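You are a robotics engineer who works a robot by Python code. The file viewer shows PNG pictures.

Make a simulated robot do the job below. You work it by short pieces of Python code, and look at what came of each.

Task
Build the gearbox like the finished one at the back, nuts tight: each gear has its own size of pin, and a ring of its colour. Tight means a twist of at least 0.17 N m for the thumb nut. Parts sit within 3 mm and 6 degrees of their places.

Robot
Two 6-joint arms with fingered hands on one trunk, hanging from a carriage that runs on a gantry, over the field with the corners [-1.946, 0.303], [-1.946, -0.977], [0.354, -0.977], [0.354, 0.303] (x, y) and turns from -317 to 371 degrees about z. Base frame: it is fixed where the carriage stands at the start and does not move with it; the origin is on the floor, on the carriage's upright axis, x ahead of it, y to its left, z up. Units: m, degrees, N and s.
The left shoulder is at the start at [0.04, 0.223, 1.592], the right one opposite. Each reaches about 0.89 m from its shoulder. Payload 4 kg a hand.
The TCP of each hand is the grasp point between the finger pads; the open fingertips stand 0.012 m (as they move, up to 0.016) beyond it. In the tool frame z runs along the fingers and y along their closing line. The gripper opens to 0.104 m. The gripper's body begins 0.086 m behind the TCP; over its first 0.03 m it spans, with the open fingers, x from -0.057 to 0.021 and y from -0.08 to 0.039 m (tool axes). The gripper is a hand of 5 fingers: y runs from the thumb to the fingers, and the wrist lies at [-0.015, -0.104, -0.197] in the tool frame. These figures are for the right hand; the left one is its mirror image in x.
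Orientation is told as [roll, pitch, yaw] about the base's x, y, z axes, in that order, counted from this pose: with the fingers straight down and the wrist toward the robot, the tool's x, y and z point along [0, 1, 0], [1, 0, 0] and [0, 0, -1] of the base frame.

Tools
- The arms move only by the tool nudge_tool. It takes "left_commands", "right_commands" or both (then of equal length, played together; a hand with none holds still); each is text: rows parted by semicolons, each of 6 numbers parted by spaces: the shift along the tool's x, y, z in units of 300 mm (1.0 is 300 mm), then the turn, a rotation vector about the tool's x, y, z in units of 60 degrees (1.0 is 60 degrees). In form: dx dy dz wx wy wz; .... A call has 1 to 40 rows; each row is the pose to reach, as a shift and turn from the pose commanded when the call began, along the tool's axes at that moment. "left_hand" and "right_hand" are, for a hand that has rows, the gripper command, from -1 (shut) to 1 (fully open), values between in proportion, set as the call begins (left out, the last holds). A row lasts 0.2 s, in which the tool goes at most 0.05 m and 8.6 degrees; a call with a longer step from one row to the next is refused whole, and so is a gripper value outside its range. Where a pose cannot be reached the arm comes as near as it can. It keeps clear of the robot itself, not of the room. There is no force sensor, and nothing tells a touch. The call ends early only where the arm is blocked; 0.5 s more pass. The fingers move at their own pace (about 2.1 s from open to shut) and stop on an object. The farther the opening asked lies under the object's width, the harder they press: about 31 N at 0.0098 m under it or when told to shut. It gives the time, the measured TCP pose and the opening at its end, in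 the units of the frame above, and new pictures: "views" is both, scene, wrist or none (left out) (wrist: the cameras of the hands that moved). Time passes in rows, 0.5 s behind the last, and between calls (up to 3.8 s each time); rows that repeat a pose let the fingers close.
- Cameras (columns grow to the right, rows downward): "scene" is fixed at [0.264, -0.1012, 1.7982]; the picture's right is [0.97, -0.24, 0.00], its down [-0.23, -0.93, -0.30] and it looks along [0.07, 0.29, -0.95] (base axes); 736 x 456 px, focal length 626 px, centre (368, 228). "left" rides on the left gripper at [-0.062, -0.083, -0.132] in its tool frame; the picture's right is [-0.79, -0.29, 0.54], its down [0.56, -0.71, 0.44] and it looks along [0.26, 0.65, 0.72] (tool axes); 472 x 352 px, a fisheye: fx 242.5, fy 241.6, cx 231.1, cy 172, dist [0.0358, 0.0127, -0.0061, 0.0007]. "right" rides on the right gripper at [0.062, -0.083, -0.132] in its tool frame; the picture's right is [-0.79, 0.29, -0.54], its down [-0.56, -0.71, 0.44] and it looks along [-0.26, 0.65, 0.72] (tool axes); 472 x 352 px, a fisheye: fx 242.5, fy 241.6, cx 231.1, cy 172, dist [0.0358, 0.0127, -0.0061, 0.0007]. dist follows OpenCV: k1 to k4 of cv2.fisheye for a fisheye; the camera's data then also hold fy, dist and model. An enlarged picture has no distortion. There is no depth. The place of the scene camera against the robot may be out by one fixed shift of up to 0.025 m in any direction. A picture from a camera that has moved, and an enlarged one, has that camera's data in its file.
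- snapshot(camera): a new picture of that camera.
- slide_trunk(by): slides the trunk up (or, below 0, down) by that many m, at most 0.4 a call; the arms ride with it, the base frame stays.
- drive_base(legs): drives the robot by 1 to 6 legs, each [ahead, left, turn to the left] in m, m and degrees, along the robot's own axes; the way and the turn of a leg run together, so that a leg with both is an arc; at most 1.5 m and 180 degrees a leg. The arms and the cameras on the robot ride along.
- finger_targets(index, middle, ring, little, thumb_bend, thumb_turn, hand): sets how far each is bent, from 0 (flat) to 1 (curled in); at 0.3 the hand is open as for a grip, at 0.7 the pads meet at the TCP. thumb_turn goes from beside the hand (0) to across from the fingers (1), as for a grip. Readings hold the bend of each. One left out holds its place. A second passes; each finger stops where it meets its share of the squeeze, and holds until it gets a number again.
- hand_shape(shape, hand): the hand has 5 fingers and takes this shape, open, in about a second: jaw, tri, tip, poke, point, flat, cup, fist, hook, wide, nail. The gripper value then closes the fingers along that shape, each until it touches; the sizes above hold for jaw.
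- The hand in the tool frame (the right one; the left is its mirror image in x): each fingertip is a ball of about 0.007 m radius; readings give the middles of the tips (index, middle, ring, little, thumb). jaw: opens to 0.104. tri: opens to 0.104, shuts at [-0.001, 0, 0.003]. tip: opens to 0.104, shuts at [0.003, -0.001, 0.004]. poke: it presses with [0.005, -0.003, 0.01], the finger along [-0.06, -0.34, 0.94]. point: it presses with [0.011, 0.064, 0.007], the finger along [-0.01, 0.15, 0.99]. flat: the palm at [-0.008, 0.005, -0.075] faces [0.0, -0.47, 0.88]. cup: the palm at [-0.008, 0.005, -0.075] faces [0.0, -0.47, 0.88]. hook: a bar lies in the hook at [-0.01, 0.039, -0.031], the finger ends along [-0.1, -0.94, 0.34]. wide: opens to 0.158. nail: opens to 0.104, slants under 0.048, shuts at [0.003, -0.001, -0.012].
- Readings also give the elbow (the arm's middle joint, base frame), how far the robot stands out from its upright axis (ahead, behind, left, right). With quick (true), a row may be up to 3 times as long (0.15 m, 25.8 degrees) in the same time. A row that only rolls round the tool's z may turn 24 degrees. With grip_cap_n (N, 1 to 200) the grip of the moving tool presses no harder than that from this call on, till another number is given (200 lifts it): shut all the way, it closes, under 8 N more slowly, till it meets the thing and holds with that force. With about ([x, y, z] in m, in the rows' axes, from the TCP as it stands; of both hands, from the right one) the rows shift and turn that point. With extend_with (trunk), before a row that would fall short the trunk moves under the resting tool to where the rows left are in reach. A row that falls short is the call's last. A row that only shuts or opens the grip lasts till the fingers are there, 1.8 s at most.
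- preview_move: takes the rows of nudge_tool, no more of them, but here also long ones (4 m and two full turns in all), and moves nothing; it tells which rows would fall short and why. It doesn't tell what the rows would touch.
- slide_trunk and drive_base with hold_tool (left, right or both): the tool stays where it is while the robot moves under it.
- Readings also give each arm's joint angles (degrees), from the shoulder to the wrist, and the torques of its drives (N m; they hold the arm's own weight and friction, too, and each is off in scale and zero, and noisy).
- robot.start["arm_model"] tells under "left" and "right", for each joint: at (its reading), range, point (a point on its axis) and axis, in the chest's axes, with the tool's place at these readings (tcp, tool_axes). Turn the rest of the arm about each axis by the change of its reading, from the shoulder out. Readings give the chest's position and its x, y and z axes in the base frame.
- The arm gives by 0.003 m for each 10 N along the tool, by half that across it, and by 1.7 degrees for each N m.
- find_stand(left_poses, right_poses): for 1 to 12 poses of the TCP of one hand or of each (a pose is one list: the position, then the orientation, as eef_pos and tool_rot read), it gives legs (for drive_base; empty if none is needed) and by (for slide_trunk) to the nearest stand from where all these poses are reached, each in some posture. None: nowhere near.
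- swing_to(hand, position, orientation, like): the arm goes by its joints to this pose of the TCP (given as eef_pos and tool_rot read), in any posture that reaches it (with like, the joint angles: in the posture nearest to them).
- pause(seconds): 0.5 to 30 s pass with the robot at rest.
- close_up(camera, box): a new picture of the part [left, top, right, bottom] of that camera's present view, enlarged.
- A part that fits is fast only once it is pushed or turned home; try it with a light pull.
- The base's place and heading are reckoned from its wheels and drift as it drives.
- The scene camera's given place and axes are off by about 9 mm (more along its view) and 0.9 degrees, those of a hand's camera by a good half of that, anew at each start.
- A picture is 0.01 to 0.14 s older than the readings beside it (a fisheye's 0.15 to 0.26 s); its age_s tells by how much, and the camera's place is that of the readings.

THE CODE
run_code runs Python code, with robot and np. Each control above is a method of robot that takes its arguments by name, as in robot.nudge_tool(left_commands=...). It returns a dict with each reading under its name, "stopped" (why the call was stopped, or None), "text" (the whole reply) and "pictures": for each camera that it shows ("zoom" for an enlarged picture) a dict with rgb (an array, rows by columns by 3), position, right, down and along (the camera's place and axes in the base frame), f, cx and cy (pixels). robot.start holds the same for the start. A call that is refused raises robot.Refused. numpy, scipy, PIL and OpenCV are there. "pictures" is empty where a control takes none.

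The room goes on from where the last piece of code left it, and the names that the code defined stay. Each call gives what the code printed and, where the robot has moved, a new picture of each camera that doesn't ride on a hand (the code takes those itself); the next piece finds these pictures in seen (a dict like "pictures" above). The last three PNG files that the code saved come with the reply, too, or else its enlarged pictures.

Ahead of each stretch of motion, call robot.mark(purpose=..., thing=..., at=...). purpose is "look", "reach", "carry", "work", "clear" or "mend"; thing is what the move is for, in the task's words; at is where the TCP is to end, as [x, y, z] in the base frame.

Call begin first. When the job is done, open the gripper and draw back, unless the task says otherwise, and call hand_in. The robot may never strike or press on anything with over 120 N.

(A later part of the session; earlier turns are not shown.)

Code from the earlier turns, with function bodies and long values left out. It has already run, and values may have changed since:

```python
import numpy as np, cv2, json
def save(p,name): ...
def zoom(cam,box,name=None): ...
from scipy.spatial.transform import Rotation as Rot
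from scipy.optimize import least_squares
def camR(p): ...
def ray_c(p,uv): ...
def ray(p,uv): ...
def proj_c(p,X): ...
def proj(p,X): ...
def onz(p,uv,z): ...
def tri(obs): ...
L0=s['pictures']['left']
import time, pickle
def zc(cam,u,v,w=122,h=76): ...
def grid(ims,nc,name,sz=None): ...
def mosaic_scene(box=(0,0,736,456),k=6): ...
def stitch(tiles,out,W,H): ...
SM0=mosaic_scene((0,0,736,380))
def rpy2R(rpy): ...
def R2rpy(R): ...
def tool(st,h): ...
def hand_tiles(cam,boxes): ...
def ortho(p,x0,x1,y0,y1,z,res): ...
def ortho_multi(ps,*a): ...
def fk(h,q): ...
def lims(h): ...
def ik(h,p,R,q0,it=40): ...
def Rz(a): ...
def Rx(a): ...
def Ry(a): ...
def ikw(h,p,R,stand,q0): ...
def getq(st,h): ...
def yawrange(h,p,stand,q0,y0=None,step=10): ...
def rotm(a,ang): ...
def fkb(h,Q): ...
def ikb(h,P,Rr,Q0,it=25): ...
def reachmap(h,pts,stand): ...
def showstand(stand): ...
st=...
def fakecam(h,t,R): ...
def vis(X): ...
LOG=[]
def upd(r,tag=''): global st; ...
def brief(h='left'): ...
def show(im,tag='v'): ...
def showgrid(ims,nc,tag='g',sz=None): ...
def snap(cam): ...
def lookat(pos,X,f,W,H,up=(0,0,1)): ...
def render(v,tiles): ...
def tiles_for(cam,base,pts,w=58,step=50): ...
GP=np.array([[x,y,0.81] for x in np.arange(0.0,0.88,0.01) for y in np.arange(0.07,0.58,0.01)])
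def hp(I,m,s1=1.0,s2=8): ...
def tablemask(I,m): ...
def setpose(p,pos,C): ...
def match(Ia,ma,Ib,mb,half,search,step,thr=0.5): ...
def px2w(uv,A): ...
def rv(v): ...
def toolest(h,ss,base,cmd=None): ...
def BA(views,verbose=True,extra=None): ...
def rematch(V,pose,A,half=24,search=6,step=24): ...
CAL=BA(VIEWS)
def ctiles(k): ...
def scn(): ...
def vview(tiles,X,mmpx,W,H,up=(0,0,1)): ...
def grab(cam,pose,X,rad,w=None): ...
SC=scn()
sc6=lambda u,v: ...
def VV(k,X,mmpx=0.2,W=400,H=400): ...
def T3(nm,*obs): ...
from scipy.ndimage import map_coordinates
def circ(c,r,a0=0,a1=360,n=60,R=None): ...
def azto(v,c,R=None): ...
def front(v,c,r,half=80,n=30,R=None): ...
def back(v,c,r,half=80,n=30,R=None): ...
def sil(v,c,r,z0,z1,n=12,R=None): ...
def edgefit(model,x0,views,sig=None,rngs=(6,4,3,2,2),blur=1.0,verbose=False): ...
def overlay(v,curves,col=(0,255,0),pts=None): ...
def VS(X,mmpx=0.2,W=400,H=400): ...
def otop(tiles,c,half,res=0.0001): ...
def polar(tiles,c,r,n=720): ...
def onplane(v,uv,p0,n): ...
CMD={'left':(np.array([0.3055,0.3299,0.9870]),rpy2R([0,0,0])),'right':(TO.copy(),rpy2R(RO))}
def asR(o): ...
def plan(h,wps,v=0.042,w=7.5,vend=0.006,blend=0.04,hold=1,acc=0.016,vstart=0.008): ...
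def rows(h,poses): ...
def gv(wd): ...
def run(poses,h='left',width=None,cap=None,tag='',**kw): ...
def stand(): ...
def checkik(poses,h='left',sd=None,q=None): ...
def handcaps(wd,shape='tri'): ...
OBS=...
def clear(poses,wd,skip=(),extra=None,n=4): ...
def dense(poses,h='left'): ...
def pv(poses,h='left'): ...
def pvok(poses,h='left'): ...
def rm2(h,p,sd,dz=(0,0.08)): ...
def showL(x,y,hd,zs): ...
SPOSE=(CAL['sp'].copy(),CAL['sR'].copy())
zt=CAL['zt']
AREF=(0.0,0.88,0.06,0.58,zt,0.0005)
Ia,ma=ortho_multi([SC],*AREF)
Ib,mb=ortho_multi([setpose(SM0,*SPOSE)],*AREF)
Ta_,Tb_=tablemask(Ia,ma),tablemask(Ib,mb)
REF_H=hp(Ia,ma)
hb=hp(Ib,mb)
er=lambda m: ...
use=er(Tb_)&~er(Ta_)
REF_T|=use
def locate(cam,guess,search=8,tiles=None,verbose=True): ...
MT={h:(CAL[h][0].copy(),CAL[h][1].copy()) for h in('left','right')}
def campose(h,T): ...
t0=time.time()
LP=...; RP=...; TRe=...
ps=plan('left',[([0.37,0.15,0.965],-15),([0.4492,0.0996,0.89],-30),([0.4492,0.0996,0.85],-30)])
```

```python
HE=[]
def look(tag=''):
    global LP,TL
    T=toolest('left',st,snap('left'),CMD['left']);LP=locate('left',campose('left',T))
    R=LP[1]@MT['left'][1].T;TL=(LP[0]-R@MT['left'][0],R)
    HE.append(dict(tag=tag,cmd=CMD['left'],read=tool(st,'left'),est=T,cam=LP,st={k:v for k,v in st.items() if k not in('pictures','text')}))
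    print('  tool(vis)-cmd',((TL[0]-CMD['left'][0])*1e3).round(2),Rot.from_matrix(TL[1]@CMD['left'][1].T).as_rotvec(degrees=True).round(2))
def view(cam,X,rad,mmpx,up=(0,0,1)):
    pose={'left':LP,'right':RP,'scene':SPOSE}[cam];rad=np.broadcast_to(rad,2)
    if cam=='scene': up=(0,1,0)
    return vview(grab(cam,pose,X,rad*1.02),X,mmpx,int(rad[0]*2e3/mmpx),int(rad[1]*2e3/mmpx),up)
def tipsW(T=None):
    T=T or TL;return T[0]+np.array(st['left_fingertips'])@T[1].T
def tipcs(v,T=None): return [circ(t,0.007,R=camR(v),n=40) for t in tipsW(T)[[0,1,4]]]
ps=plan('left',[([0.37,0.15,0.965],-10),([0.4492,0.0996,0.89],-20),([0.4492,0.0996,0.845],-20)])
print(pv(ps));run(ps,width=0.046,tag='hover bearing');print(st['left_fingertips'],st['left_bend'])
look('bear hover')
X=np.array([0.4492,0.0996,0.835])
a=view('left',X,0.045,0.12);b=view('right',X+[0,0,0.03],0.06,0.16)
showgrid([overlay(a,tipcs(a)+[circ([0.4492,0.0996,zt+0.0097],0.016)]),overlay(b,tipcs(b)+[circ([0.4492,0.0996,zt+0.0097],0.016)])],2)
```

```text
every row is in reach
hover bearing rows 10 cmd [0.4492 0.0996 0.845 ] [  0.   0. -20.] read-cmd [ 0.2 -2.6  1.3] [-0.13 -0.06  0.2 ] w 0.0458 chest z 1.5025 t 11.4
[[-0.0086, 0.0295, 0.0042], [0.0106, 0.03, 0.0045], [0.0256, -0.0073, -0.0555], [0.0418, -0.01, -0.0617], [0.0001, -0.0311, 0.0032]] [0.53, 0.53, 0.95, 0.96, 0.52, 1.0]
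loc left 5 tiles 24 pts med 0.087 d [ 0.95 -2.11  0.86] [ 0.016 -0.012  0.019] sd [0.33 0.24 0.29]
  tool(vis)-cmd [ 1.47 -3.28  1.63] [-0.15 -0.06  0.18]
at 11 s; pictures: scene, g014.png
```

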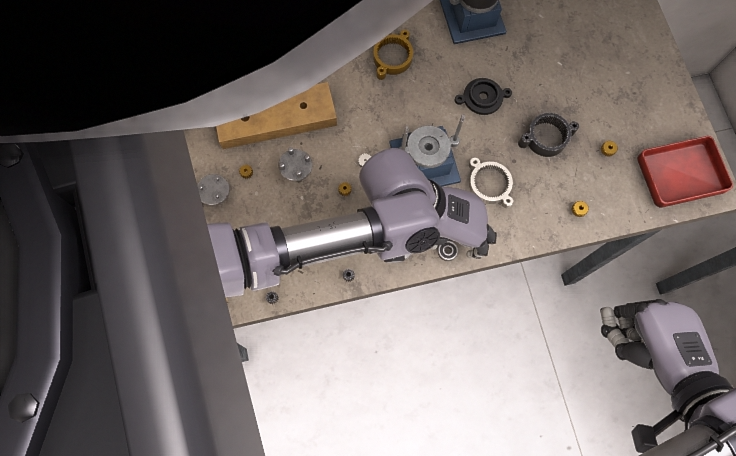

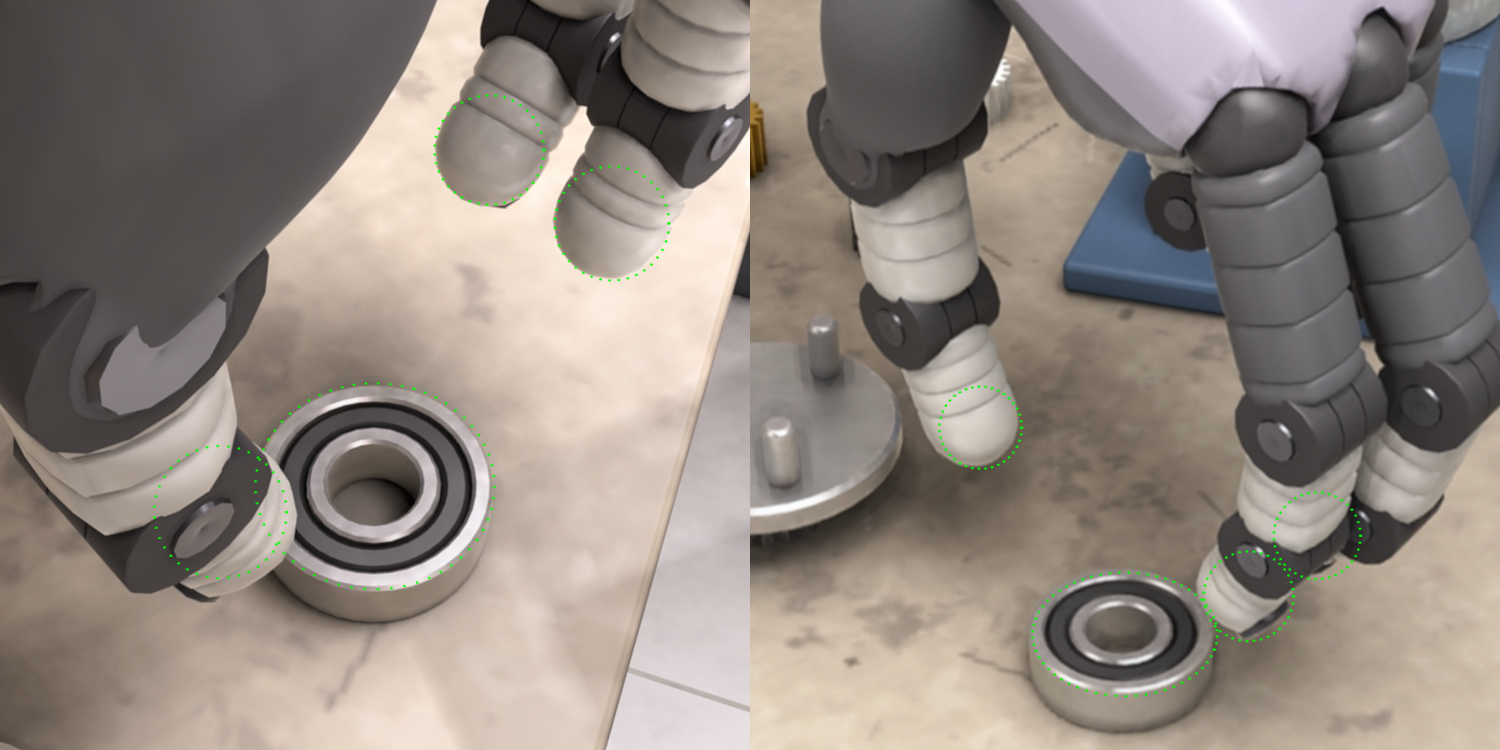

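```python
def rebase(T=None):
    T=T or TL;CMD['left']=(T[0].copy(),T[1].copy())
def close(cap=10,n=1,width=0.0,tag='close'):
    r=run([CMD['left']]*n,width=width,cap=cap,tag=tag);print('  tips',r['left_fingertips'][0],r['left_fingertips'][1],r['left_fingertips'][4]);return r
rebase(((TL[0]+HE[-1]['read'][0])/2,TL[1]))
R_=asR(-20);g=np.array([0.4492,0.0996,zt+0.0118])-R_@[0.001,0.0003,0]
run(plan('left',[(g+[0,0,0.015],-20),(g,-20)],hold=0),tag='down')
close(10)
X=np.array([0.4492,0.0996,0.812])
look('bear grasp')
a=view('left',X,0.035,0.1);b=view('right',X+[0,0,0.005],0.035,0.1)
showgrid([overlay(a,tipcs(a)),overlay(b,tipcs(b))],2)
```

```text
down rows 3 cmd [0.4486 0.0988 0.8122] [  0.   0. -20.] read-cmd [1.7 0.9 0.1] [ 0.16  0.15 -0.  ] w 0.0459 chest z 1.5026 t 12.4
close rows 1 cmd [0.4486 0.0988 0.8122] [  0.   0. -20.] read-cmd [1.4 1.3 0.2] [ 0.2   0.25 -0.  ] w 0.0357 chest z 1.5025 t 13.1
  tips [-0.0082, 0.0238, 0.0042] [0.01, 0.0244, 0.0032] [-0.0003, -0.0263, 0.0024]
Traceback (most recent call last):
  File "code36", line 11, in <module>
    look('bear grasp')
    ~~~~^^^^^^^^^^^^^^
  File "code35", line 5, in look
    T=toolest('left',st,snap('left'),CMD['left']);LP=locate('left',campose('left',T))
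                                                     ~~~~~~^^^^^^^^^^^^^^^^^^^^^^^^^^
  File "code33", line 34, in locate
    _,inl=cv2.findHomography(M[:,2:4],M[:,:2],cv2.RANSAC,2.0);X=X[inl[:,0]>0];D=D[inl[:,0]>0]
          ~~~~~~~~~~~~~~~~~~^^^^^^^^^^^^^^^^^^^^^^^^^^^^^^^^^
cv2.error: OpenCV(4.12.0) /io/opencv/modules/calib3d/src/fundam.cpp:390: error: (-28:Unknown error code -28) The input arrays should have at least 4 corresponding point sets to calculate Homography in function 'findHomography'
at 13 s; pictures: scene, 412_zoom.png, 413_zoom.png, 414_zoom.png
```

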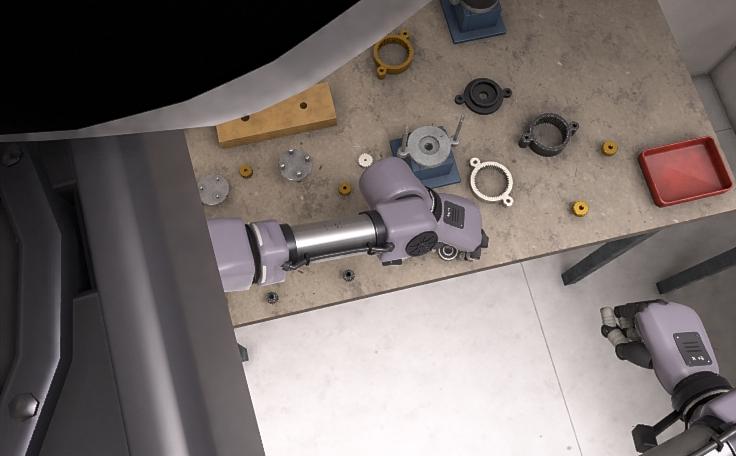

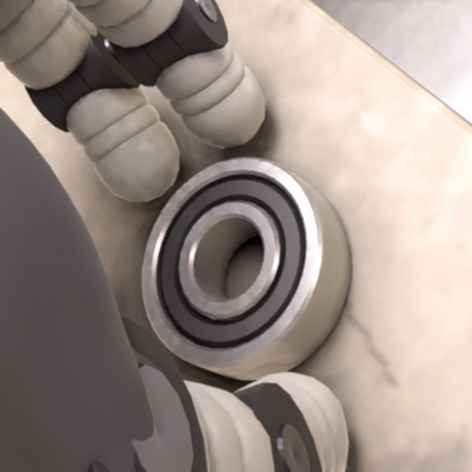

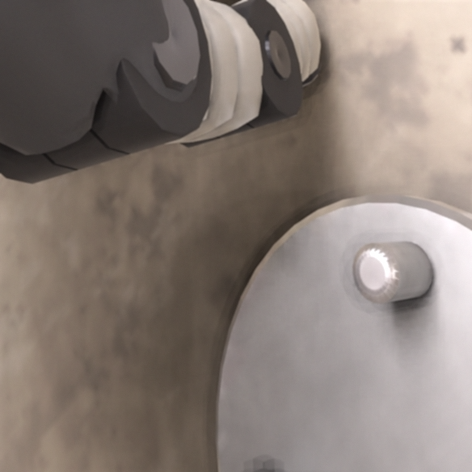

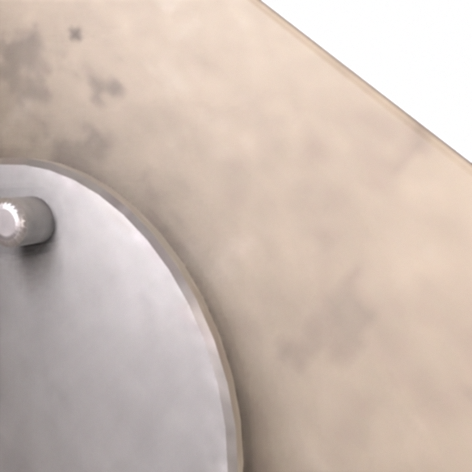

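```python
def nolook():
    global LP,TL
    TL=toolest('left',st,snap('left'),CMD['left']);LP=campose('left',TL)
nolook();print(TL[0],st['left_bend'],st['left_joint torques'],LOG[-2][1]['left_joint torques'],LOG[-2][1]['left_fingertips'],LOG[-3][1]['left_joint torques'])
X=np.array([0.4492,0.0996,0.812])
a=view('left',X,0.035,0.1);b=view('right',X+[0,0,0.005],0.035,0.1)
showgrid([overlay(a,tipcs(a)),overlay(b,tipcs(b))],2)
```

```text
[0.4491 0.1001 0.8124] [0.57, 0.57, 0.95, 0.96, 0.55, 1.0] [6.93, -1.75, -0.1, 6.84, -0.6, 0.45, 0.08] [6.96, -0.46, -0.01, 7.07, -0.56, 0.48, -0.03] [[-0.0086, 0.0295, 0.0042], [0.0106, 0.03, 0.0045], [0.0256, -0.0073, -0.0555], [0.0418, -0.01, -0.0617], [0.0001, -0.0311, 0.0032]] [7.33, -1.95, 0.0, 7.41, -0.65, 0.66, 0.02]
at 13 s; pictures: g015.png
```

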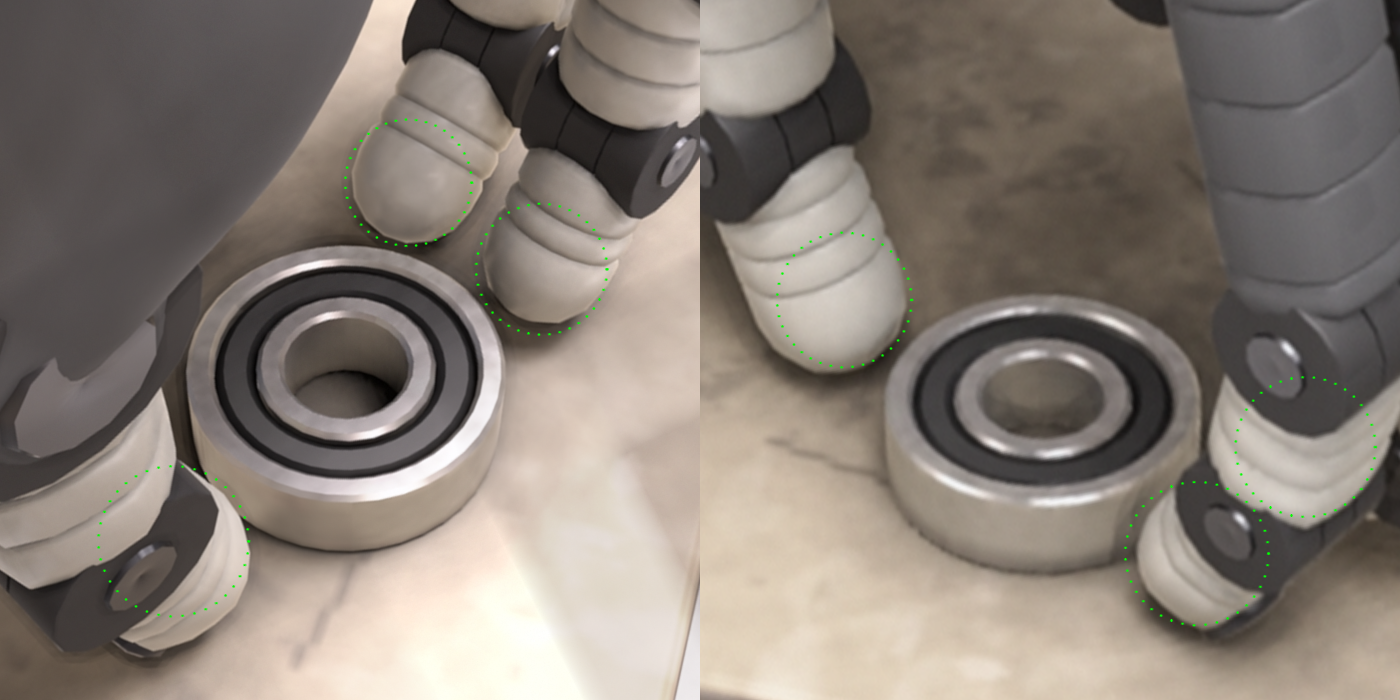

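```python
close(10,n=2);print(st['left_bend'],st['left_joint torques'])
nolook()
a=view('left',X,0.035,0.1);b=view('right',X+[0,0,0.005],0.035,0.1)
showgrid([overlay(a,tipcs(a)),overlay(b,tipcs(b))],2)
```

```text
close rows 2 cmd [0.4486 0.0988 0.8122] [  0.   0. -20.] read-cmd [1.3 1.1 0.4] [ 0.2   0.25 -0.  ] w 0.0242 chest z 1.5025 t 14.0
  tips [-0.0072, 0.0183, 0.0043] [0.0105, 0.018, 0.004] [-0.0002, -0.0224, 0.0033]
[0.61, 0.62, 0.96, 0.97, 0.6, 1.0] [7.15, -0.81, 0.0, 6.29, -0.43, 0.55, -0.02]
at 14 s; pictures: scene, g016.png
```

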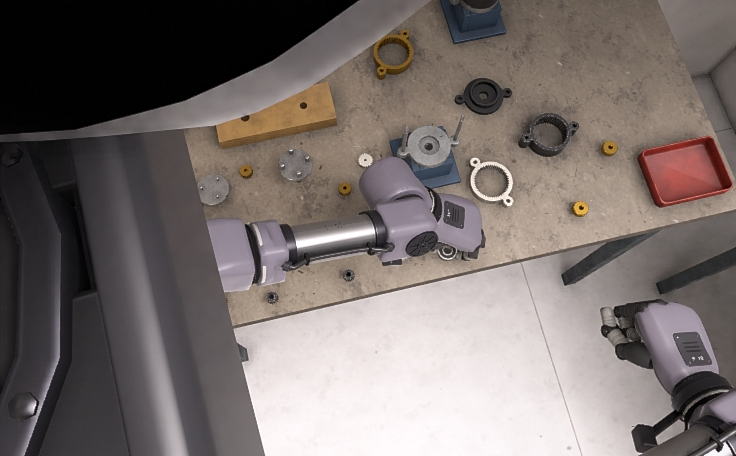

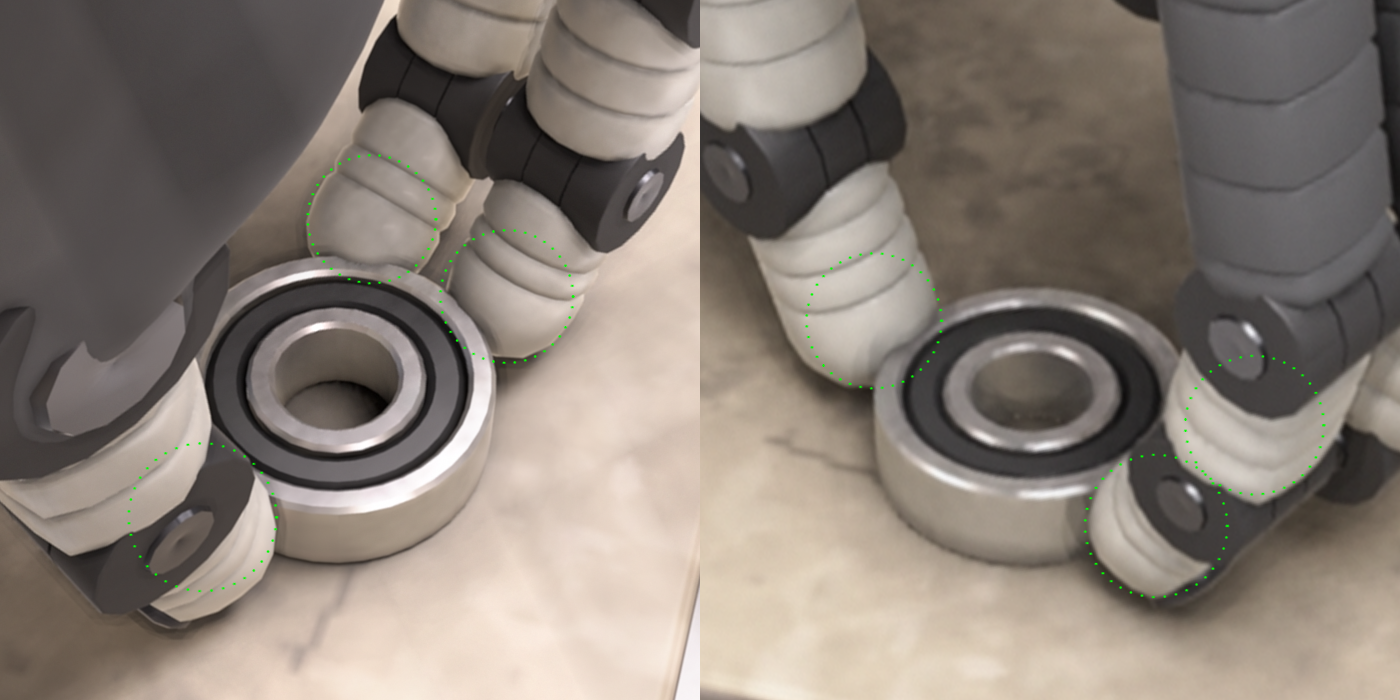

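```python
AX=np.array([0.453,0.2609]);ZB=0.8698
OBS.pop('bear')
def heldcaps(c,r,z0,z1,n=16):
    P=[np.array(c)+[(r-0.002)*np.cos(a),(r-0.002)*np.sin(a),z] for a in np.linspace(0,2*np.pi,n,endpoint=False) for z in(z0+0.002,z1-0.002)]
    return np.array(P),np.full(len(P),0.002)
robot.mark(purpose='carry',thing='bearing',at=[AX[0],AX[1],ZB+0.010])
g=CMD['left'][0]
ps=plan('left',[(g+[0,0.005,0.06],-20),([0.453,0.20,0.95],25),([AX[0],AX[1],0.95],49),([AX[0],AX[1],0.90],49)],blend=[0.04,0.03,0.018])
checkik(ps);o=clear(dense(ps),0.026,extra=heldcaps([0.001,-0.001,0],0.016,0.002,0.012));print(pv(ps))
if o[0][1][0]>0.004:
    run(ps,tag='carry bearing');look('bear hover asm')
    X=np.r_[AX,0.885]
    a=view('left',X,0.04,0.11);b=view('right',X+[0,0,0.04],0.07,0.19)
    showgrid([overlay(a,tipcs(a)+[circ(np.r_[AX,ZB],0.0165)]),overlay(b,tipcs(b)+[circ(np.r_[AX,ZB],0.0165)])],2)
```

```text
ik: err 0.0000 margin 17.5 maxstep 9.6 min|j6| 41 end [ -4.   1.  82. -31. -55.  58.]
clear: rodR 7.6(index), rodL 8.6(little), c3m 16.8(thumb), stack 17.4(middle)
every row is in reach
carry bearing rows 16 cmd [0.453  0.2609 0.9   ] [ 0.  0. 49.] read-cmd [1.  2.6 0.3] [ 0.06  0.22 -0.1 ] w 0.0232 chest z 1.5025 t 17.5
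loc left 12 tiles 693 pts med 0.083 d [0.06 1.21 0.96] [-0.057  0.072  0.014] sd [0.01 0.01 0.01]
  tool(vis)-cmd [0.12 2.72 1.  ] [ 0.04  0.21 -0.09]
at 17 s; pictures: scene, g017.png
```

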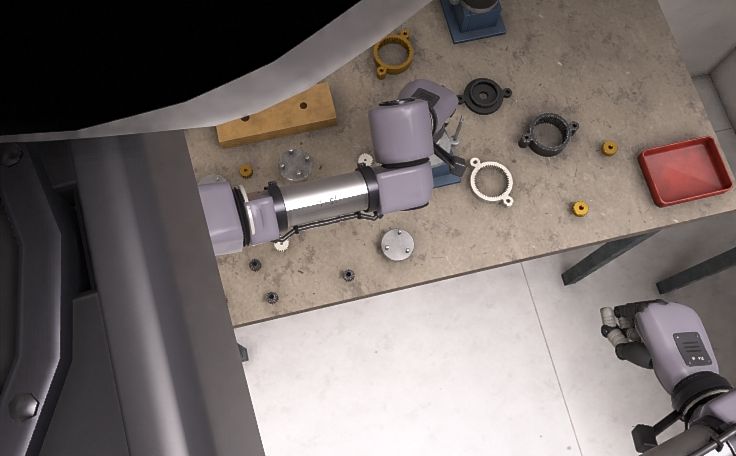

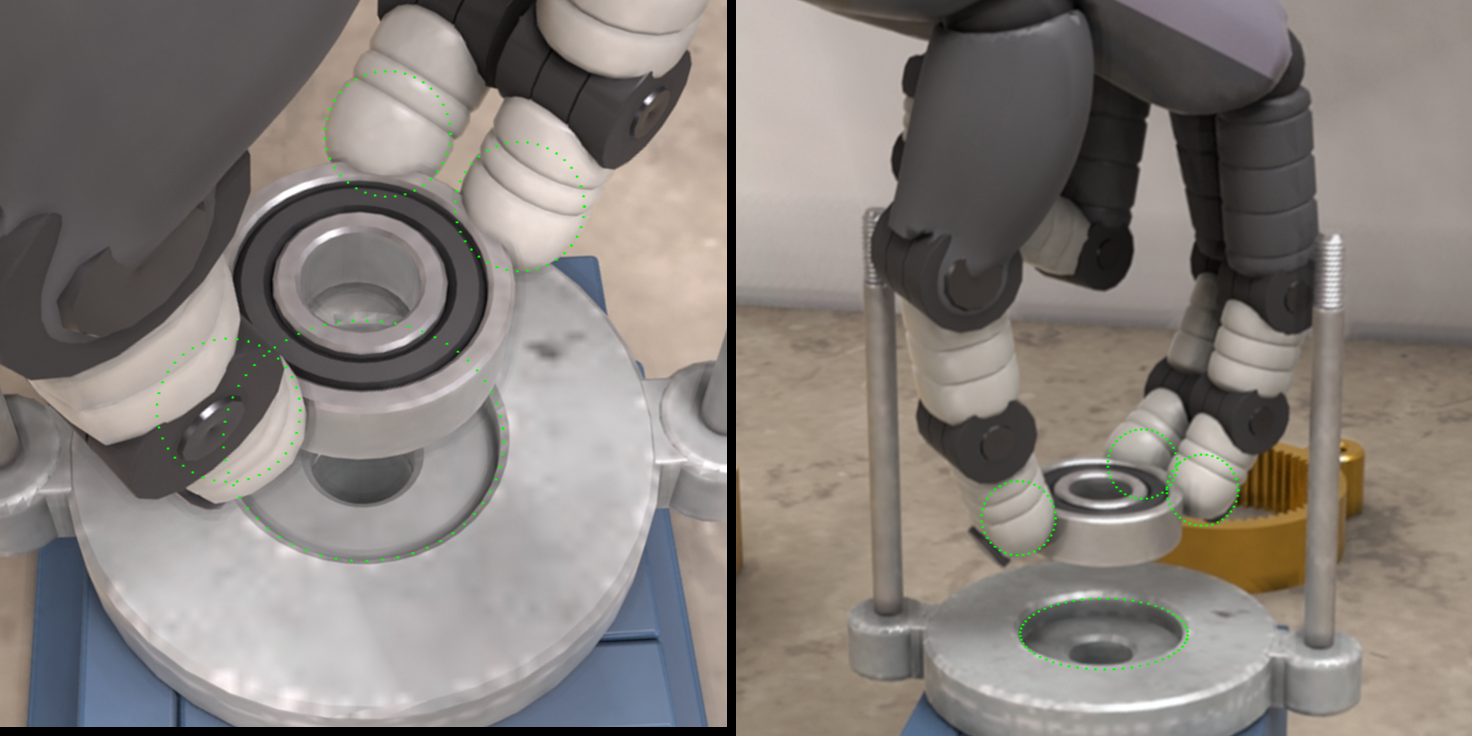

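```python
def tiltR(x): return rv([x[0]*np.pi/180,x[1]*np.pi/180,0])
def bearm(x,v):
    c=x[:3]/1e3;R=tiltR(x[3:5])
    return [circ(c,x[5]/1e3,R=R),circ(c,x[6]/1e3,R=R),front(v,c-R[:,2]*0.0095,0.0158,45,R=R)]
a=view('left',X,0.04,0.1);b=view('right',X,0.05,0.12)
c0=(TL[0]+TL[1]@[0.001,-0.001,0.002])*1e3
xb=edgefit(bearm,np.r_[c0,0,0,13.3,9.0],[a,b],sig=[3,3,3,3,3,.3,.3],rngs=(8,6,4,3,2,2),verbose=True);print(xb)
def basem(x,v):
    c=x[:3]/1e3
    return [front(v,c,x[3]/1e3,70),circ(c-[0,0,0.001],x[4]/1e3,n=80)]+sil(v,c+[x[5]/1e3,x[7]/1e3,0],x[6]/1e3,0.004,0.06)+sil(v,c-[x[5]/1e3,x[7]/1e3,0],x[6]/1e3,0.004,0.06)
def rodm(x,v): return sil(v,[x[0]/1e3,x[1]/1e3,ZB],x[4]/1e3,0.004,0.065,30)+sil(v,[x[2]/1e3,x[3]/1e3,ZB],x[4]/1e3,0.004,0.065,30)
Xr=np.r_[AX,0.905]
vs=[vview(ctiles('R1'),Xr,0.15,800,800),vview([SC],Xr,0.15,800,800,(0,1,0)),vview(ctiles('L1'),Xr,0.15,800,800),vview(ctiles('L0'),Xr,0.15,800,800)]
xr=edgefit(rodm,[409.8,260.8,495.5,261.1,2.9],vs,verbose=True);print(xr,(xr[0]+xr[2])/2,(xr[1]+xr[3])/2,xr[2]-xr[0])
def seatm(x,v): return [circ(x[:3]/1e3,x[3]/1e3,n=80)]
xs=edgefit(seatm,[453,260.9,869.8,16.5],vs,rngs=(4,3,2,2),verbose=True);print(xs)
showgrid([overlay(a,bearm(xb,a)+seatm(xs,a)),overlay(b,bearm(xb,b)+seatm(xs,b))],2)
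showgrid([overlay(v,rodm(xr,v)+seatm(xs,v)) for v in vs[:2]],2)
```

```text
rms 0.7099801885194289
[452.1257 261.8572 899.898    0.0778   1.849   13.1695   9.1073]
rms 0.6019112686217112
[409.853  260.7929 495.8622 260.9883   2.9479] 452.85757759055844 260.8906246562823 86.00917133740154
rms 0.8230817708912264
[452.6625 260.799  869.2643  16.4338]
at 17 s; pictures: g018.png, g019.png
```

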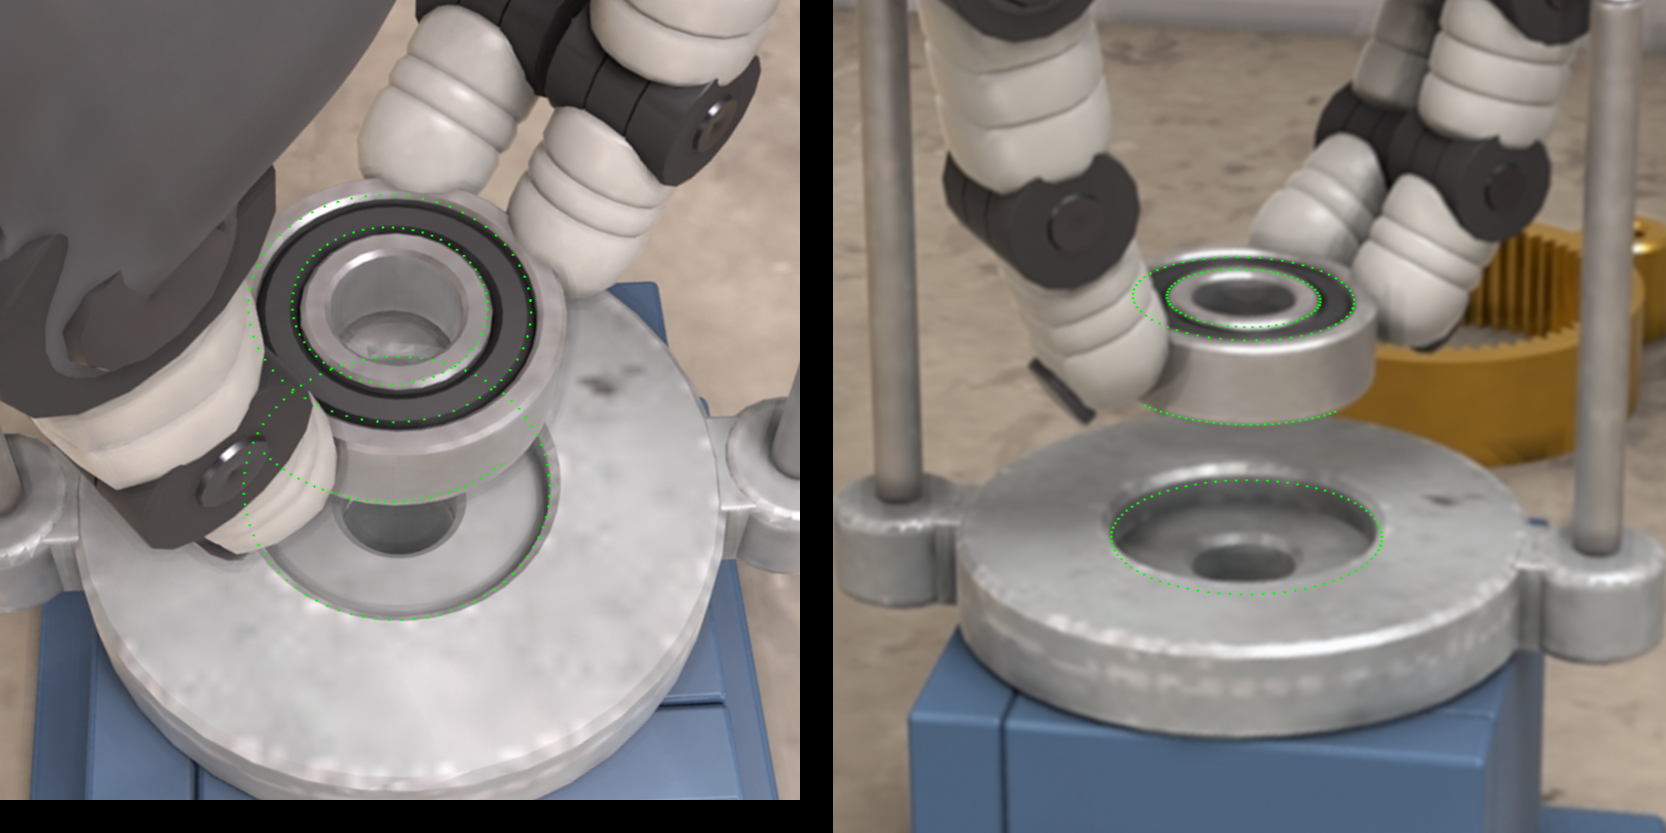

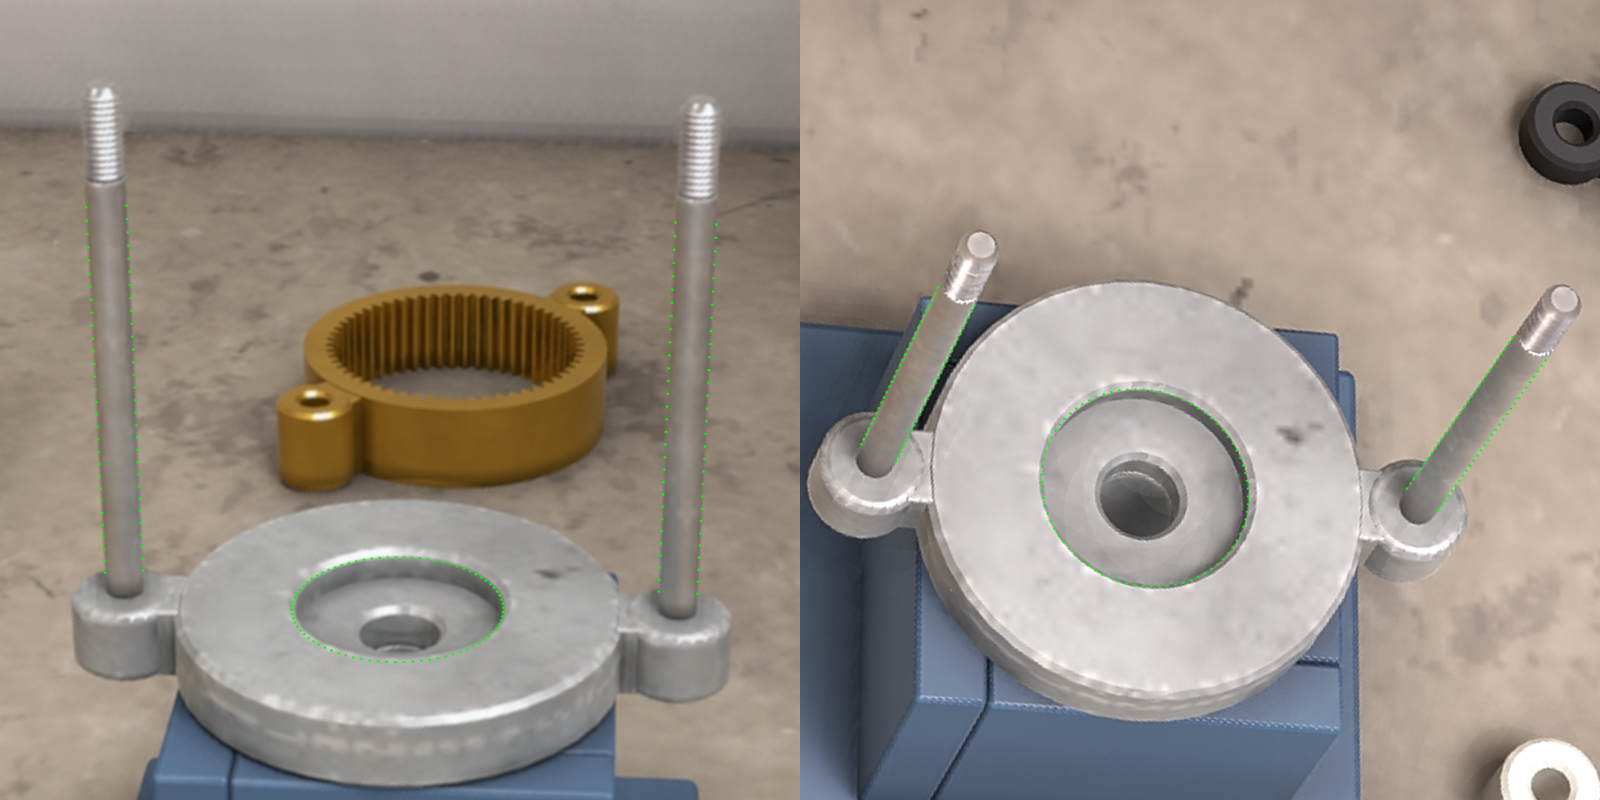

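```python
AX=np.array([0.45286,0.26089]);RODS=np.array([[0.40985,0.26079],[0.49586,0.26099]])
def cp(cs): return [c if isinstance(c,tuple) else (c,0) for c in cs]
def edgefit(model,x0,views,sig=None,rngs=(6,4,3,2,2),blur=1.0,verbose=False,cov=False):
    x=np.array(x0,float);x0=x.copy();sig=np.full(len(x),1e3) if sig is None else np.array(sig,float)
    ims=[cv2.GaussianBlur(np.sqrt(v['rgb'].astype(np.float32)+8)*16,(0,0),blur) for v in views]
    for rg in rngs:
        data=[]
        for v,im in zip(views,ims):
            cs=cp(model(x,v));uv=[proj(v,c) for c,_ in cs];pol=np.concatenate([np.full(len(c),p) for c,p in cs]);tn=np.concatenate([np.gradient(u,axis=0) for u in uv]);uv=np.concatenate(uv)
            nn=np.stack([-tn[:,1],tn[:,0]],1);nn/=np.linalg.norm(nn,axis=1)[:,None]+1e-9
            ts=np.arange(-rg-1,rg+1.01,0.25);Pp=uv[:,None]+nn[:,None]*ts[None,:,None]-0.5
            pr=np.stack([map_coordinates(im[...,c],[Pp[...,1],Pp[...,0]],order=1,mode='nearest') for c in range(3)],-1)
            d=(pr[:,8:]-pr[:,:-8])/2;g=np.linalg.norm(d,axis=2)*(d.sum(2)*pol[:,None]>=0);tt=ts[4:-4]
            j=(g*np.exp(-0.5*(tt/(rg*1.2))**2)).argmax(1);gm=g[np.arange(len(j)),j]
            ok=(j>0)&(j<len(tt)-1)&(uv[:,0]>2)&(uv[:,1]>2)&(uv[:,0]<im.shape[1]-2)&(uv[:,1]<im.shape[0]-2)
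            data.append((uv+nn*tt[j][:,None],nn,np.minimum(gm/6,1)*ok))
        def res(x):
            r=[(x-x0)/sig]
            for v,(tg,nn,w) in zip(views,data):
                e=((proj(v,np.concatenate([c for c,_ in cp(model(x,v))]))-tg)*nn).sum(1)*w/max(0.7,rg/4);r.append(e/(1+e**2/2)**0.25)
            return np.concatenate(r)
        o=least_squares(res,x,x_scale='jac');x=o.x
    if verbose: print('fit',x.round(2),'sd',np.sqrt(np.diag(np.linalg.inv(o.jac.T@o.jac))).round(2),'rms %.2f'%np.sqrt(np.mean(o.fun**2)),'used',[round(float((d[2]>0.3).mean()),2) for d in data])
    return x
_ov=overlay
def overlay(v,curves,col=(0,255,0)): return _ov(v,[c for c,_ in cp(curves)],col)
def relocR():
    global RP
    RP=locate('right',RP,search=5)
relocR()
b=view('right',X,0.05,0.12)
def bearm(x,v):
    c=x[:3]/1e3;R=tiltR(x[3:5])
    return [(circ(c,x[5]/1e3,R=R),1),(circ(c,x[6]/1e3,R=R),-1),front(v,c-R[:,2]*0.0095,0.0158,45,R=R)]
c0,e=tri([(a,(396,314)),(b,(410,298))]);print(c0,e)
xb=edgefit(bearm,np.r_[c0*1e3,0,0,13.1,9.0],[a,b],sig=[3,3,3,3,3,.3,.3],rngs=(8,6,4,3,2,2),verbose=True)
showgrid([overlay(a,bearm(xb,a)+seatm(xs,a)+rodm(xr,a)),overlay(b,bearm(xb,b)+seatm(xs,b)+rodm(xr,b))],2)
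```

```text
loc right 7 tiles 833 pts med 0.126 d [ 0.34 -0.63  0.1 ] [-0.035 -0.037 -0.025] sd [0.03 0.02 0.03]
[0.4525 0.26   0.9006] [0.0001 0.0001]
fit [452.72 261.47 899.49   0.35   1.79  13.21   9.  ] sd [0.01 0.02 0.02 0.07 0.08 0.01 0.01] rms 0.77 used [0.87, 0.92]
at 17 s; pictures: g020.png
```

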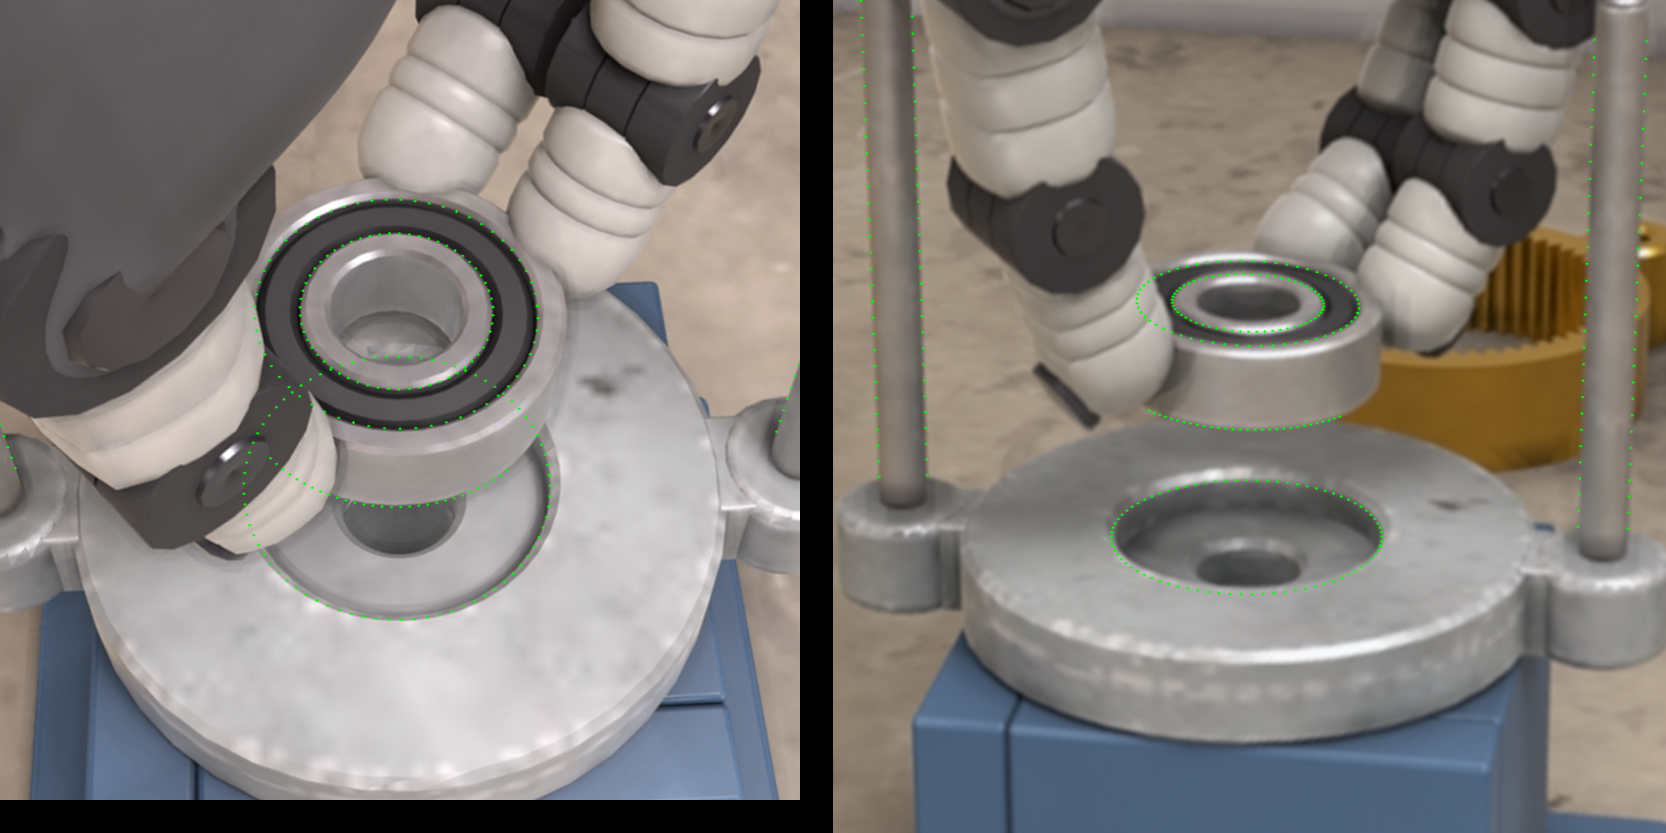

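```python
def aligned(c,Rc,tc,Rt=np.eye(3),T=None):
    """tool command that takes the held part from pose (c,Rc) to (tc,Rt)"""
    T=T or TL;D=Rt@Rc.T;return (np.array(tc)+D@(T[0]-np.array(c)),D@T[1])
rebase()
Rb=tiltR(xb[3:5]);cb=xb[:3]/1e3-Rb[:,2]*0.010
t1,R1_=aligned(cb,Rb,np.r_[AX,ZB+0.0003])
ps=plan('left',[(t1+[0,0,0.01],R1_),(t1,R1_)],vend=0.003,hold=1);clear(dense(ps),0.026,skip=('stack',))
run(ps,tag='lower bearing');look('bear low');relocR()
X=np.r_[AX,0.876]
a=view('left',X,0.04,0.1);b=view('right',X,0.05,0.12)
xb=edgefit(bearm,np.r_[AX*1e3,ZB*1e3+10,0,0,13.2,9.0],[a,b],sig=[3,3,3,3,3,.1,.1],rngs=(12,8,6,4,3,2,2),verbose=True)
showgrid([overlay(a,bearm(xb,a)),overlay(b,bearm(xb,b)+seatm(xs,b))],2)
show(view('right',np.r_[AX,0.93],0.07,0.19)['rgb'])
```

```text
clear: rodR 8.9(index), rodL 10.7(little), block 10.9(middle), b1 88.4(thumb)
lower bearing rows 4 cmd [0.4532 0.263  0.8816] [-1.4 -0.8 48.9] read-cmd [ 0.3 -0.8  0.7] [-0.34 -0.24  0.07] w 0.0232 chest z 1.5026 t 18.7
loc left 12 tiles 653 pts med 0.084 d [-0.31 -0.12  0.07] [-0.025 -0.127  0.001] sd [0.01 0.01 0.02]
  tool(vis)-cmd [ 0.01 -0.36  0.55] [-0.27 -0.4  -0.05]
loc right 7 tiles 827 pts med 0.127 d [ 0.07  0.33 -0.09] [0.037 0.012 0.01 ] sd [0.03 0.02 0.03]
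fit [452.57 260.99 879.96   0.89  -0.82  13.18   8.96] sd [0.01 0.02 0.02 0.08 0.09 0.01 0.01] rms 0.74 used [0.91, 0.87]
at 19 s; pictures: scene, g021.png, v022.png
```

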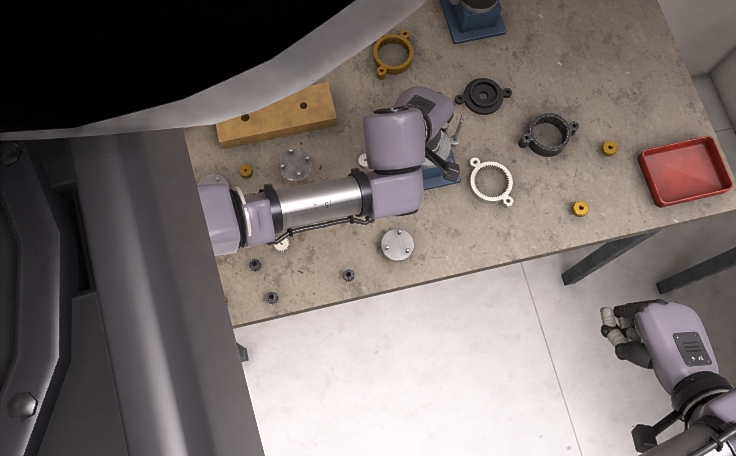

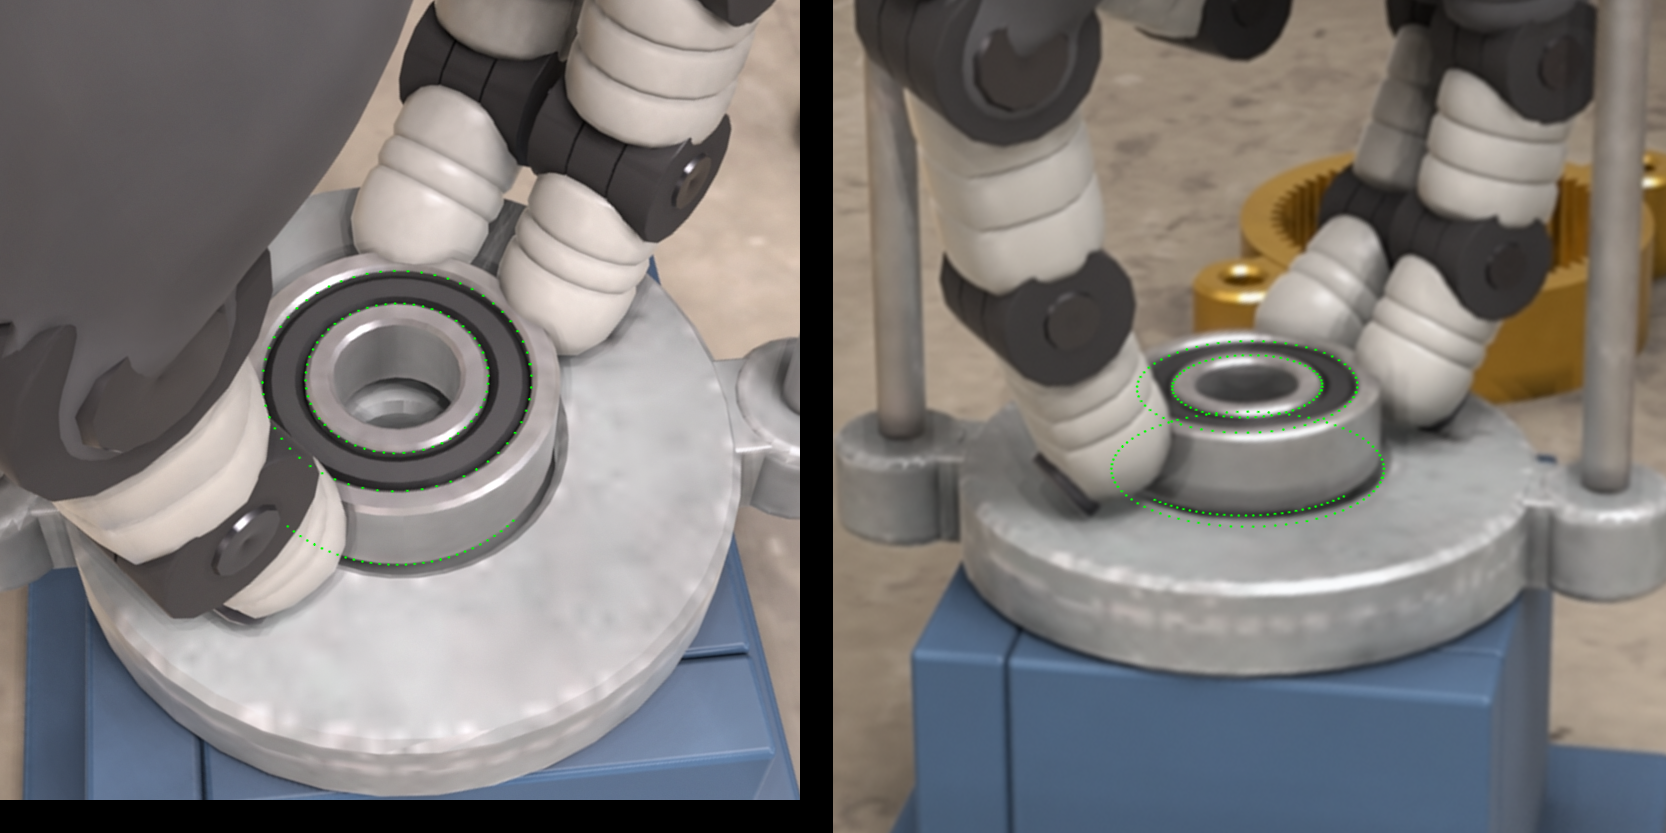

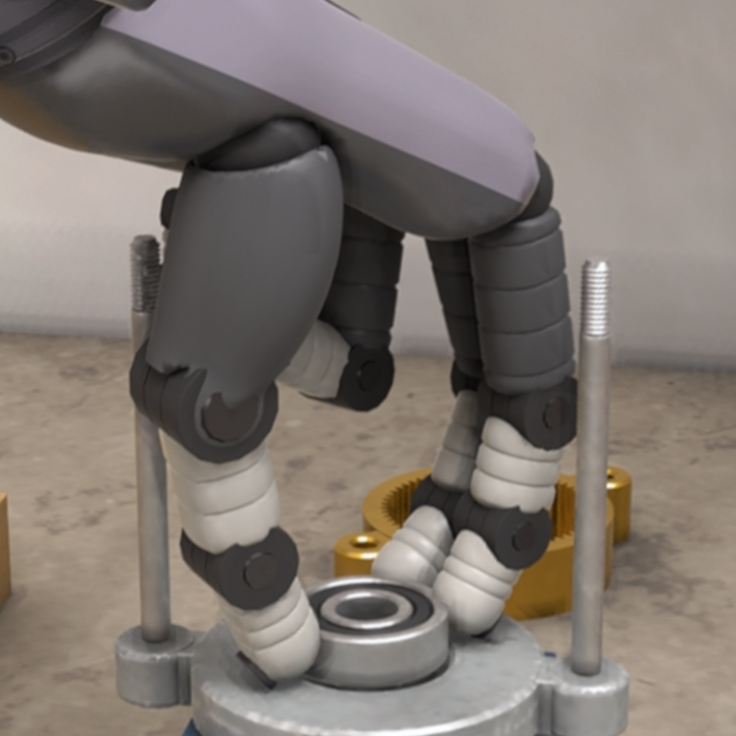

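```python
run([CMD['left']]*2,width=0.036,tag='release');nolook()
a=view('left',X,0.04,0.1);b=view('right',X,0.05,0.12)
showgrid([a['rgb'],b['rgb']],2)
```

```text
release rows 2 cmd [0.4532 0.263  0.8816] [-1.4 -0.8 48.9] read-cmd [ 1.6  0.4 -0.2] [-0.11 -0.44 -0.03] w 0.0381 chest z 1.5025 t 20.4
at 20 s; pictures: scene, g023.png
```

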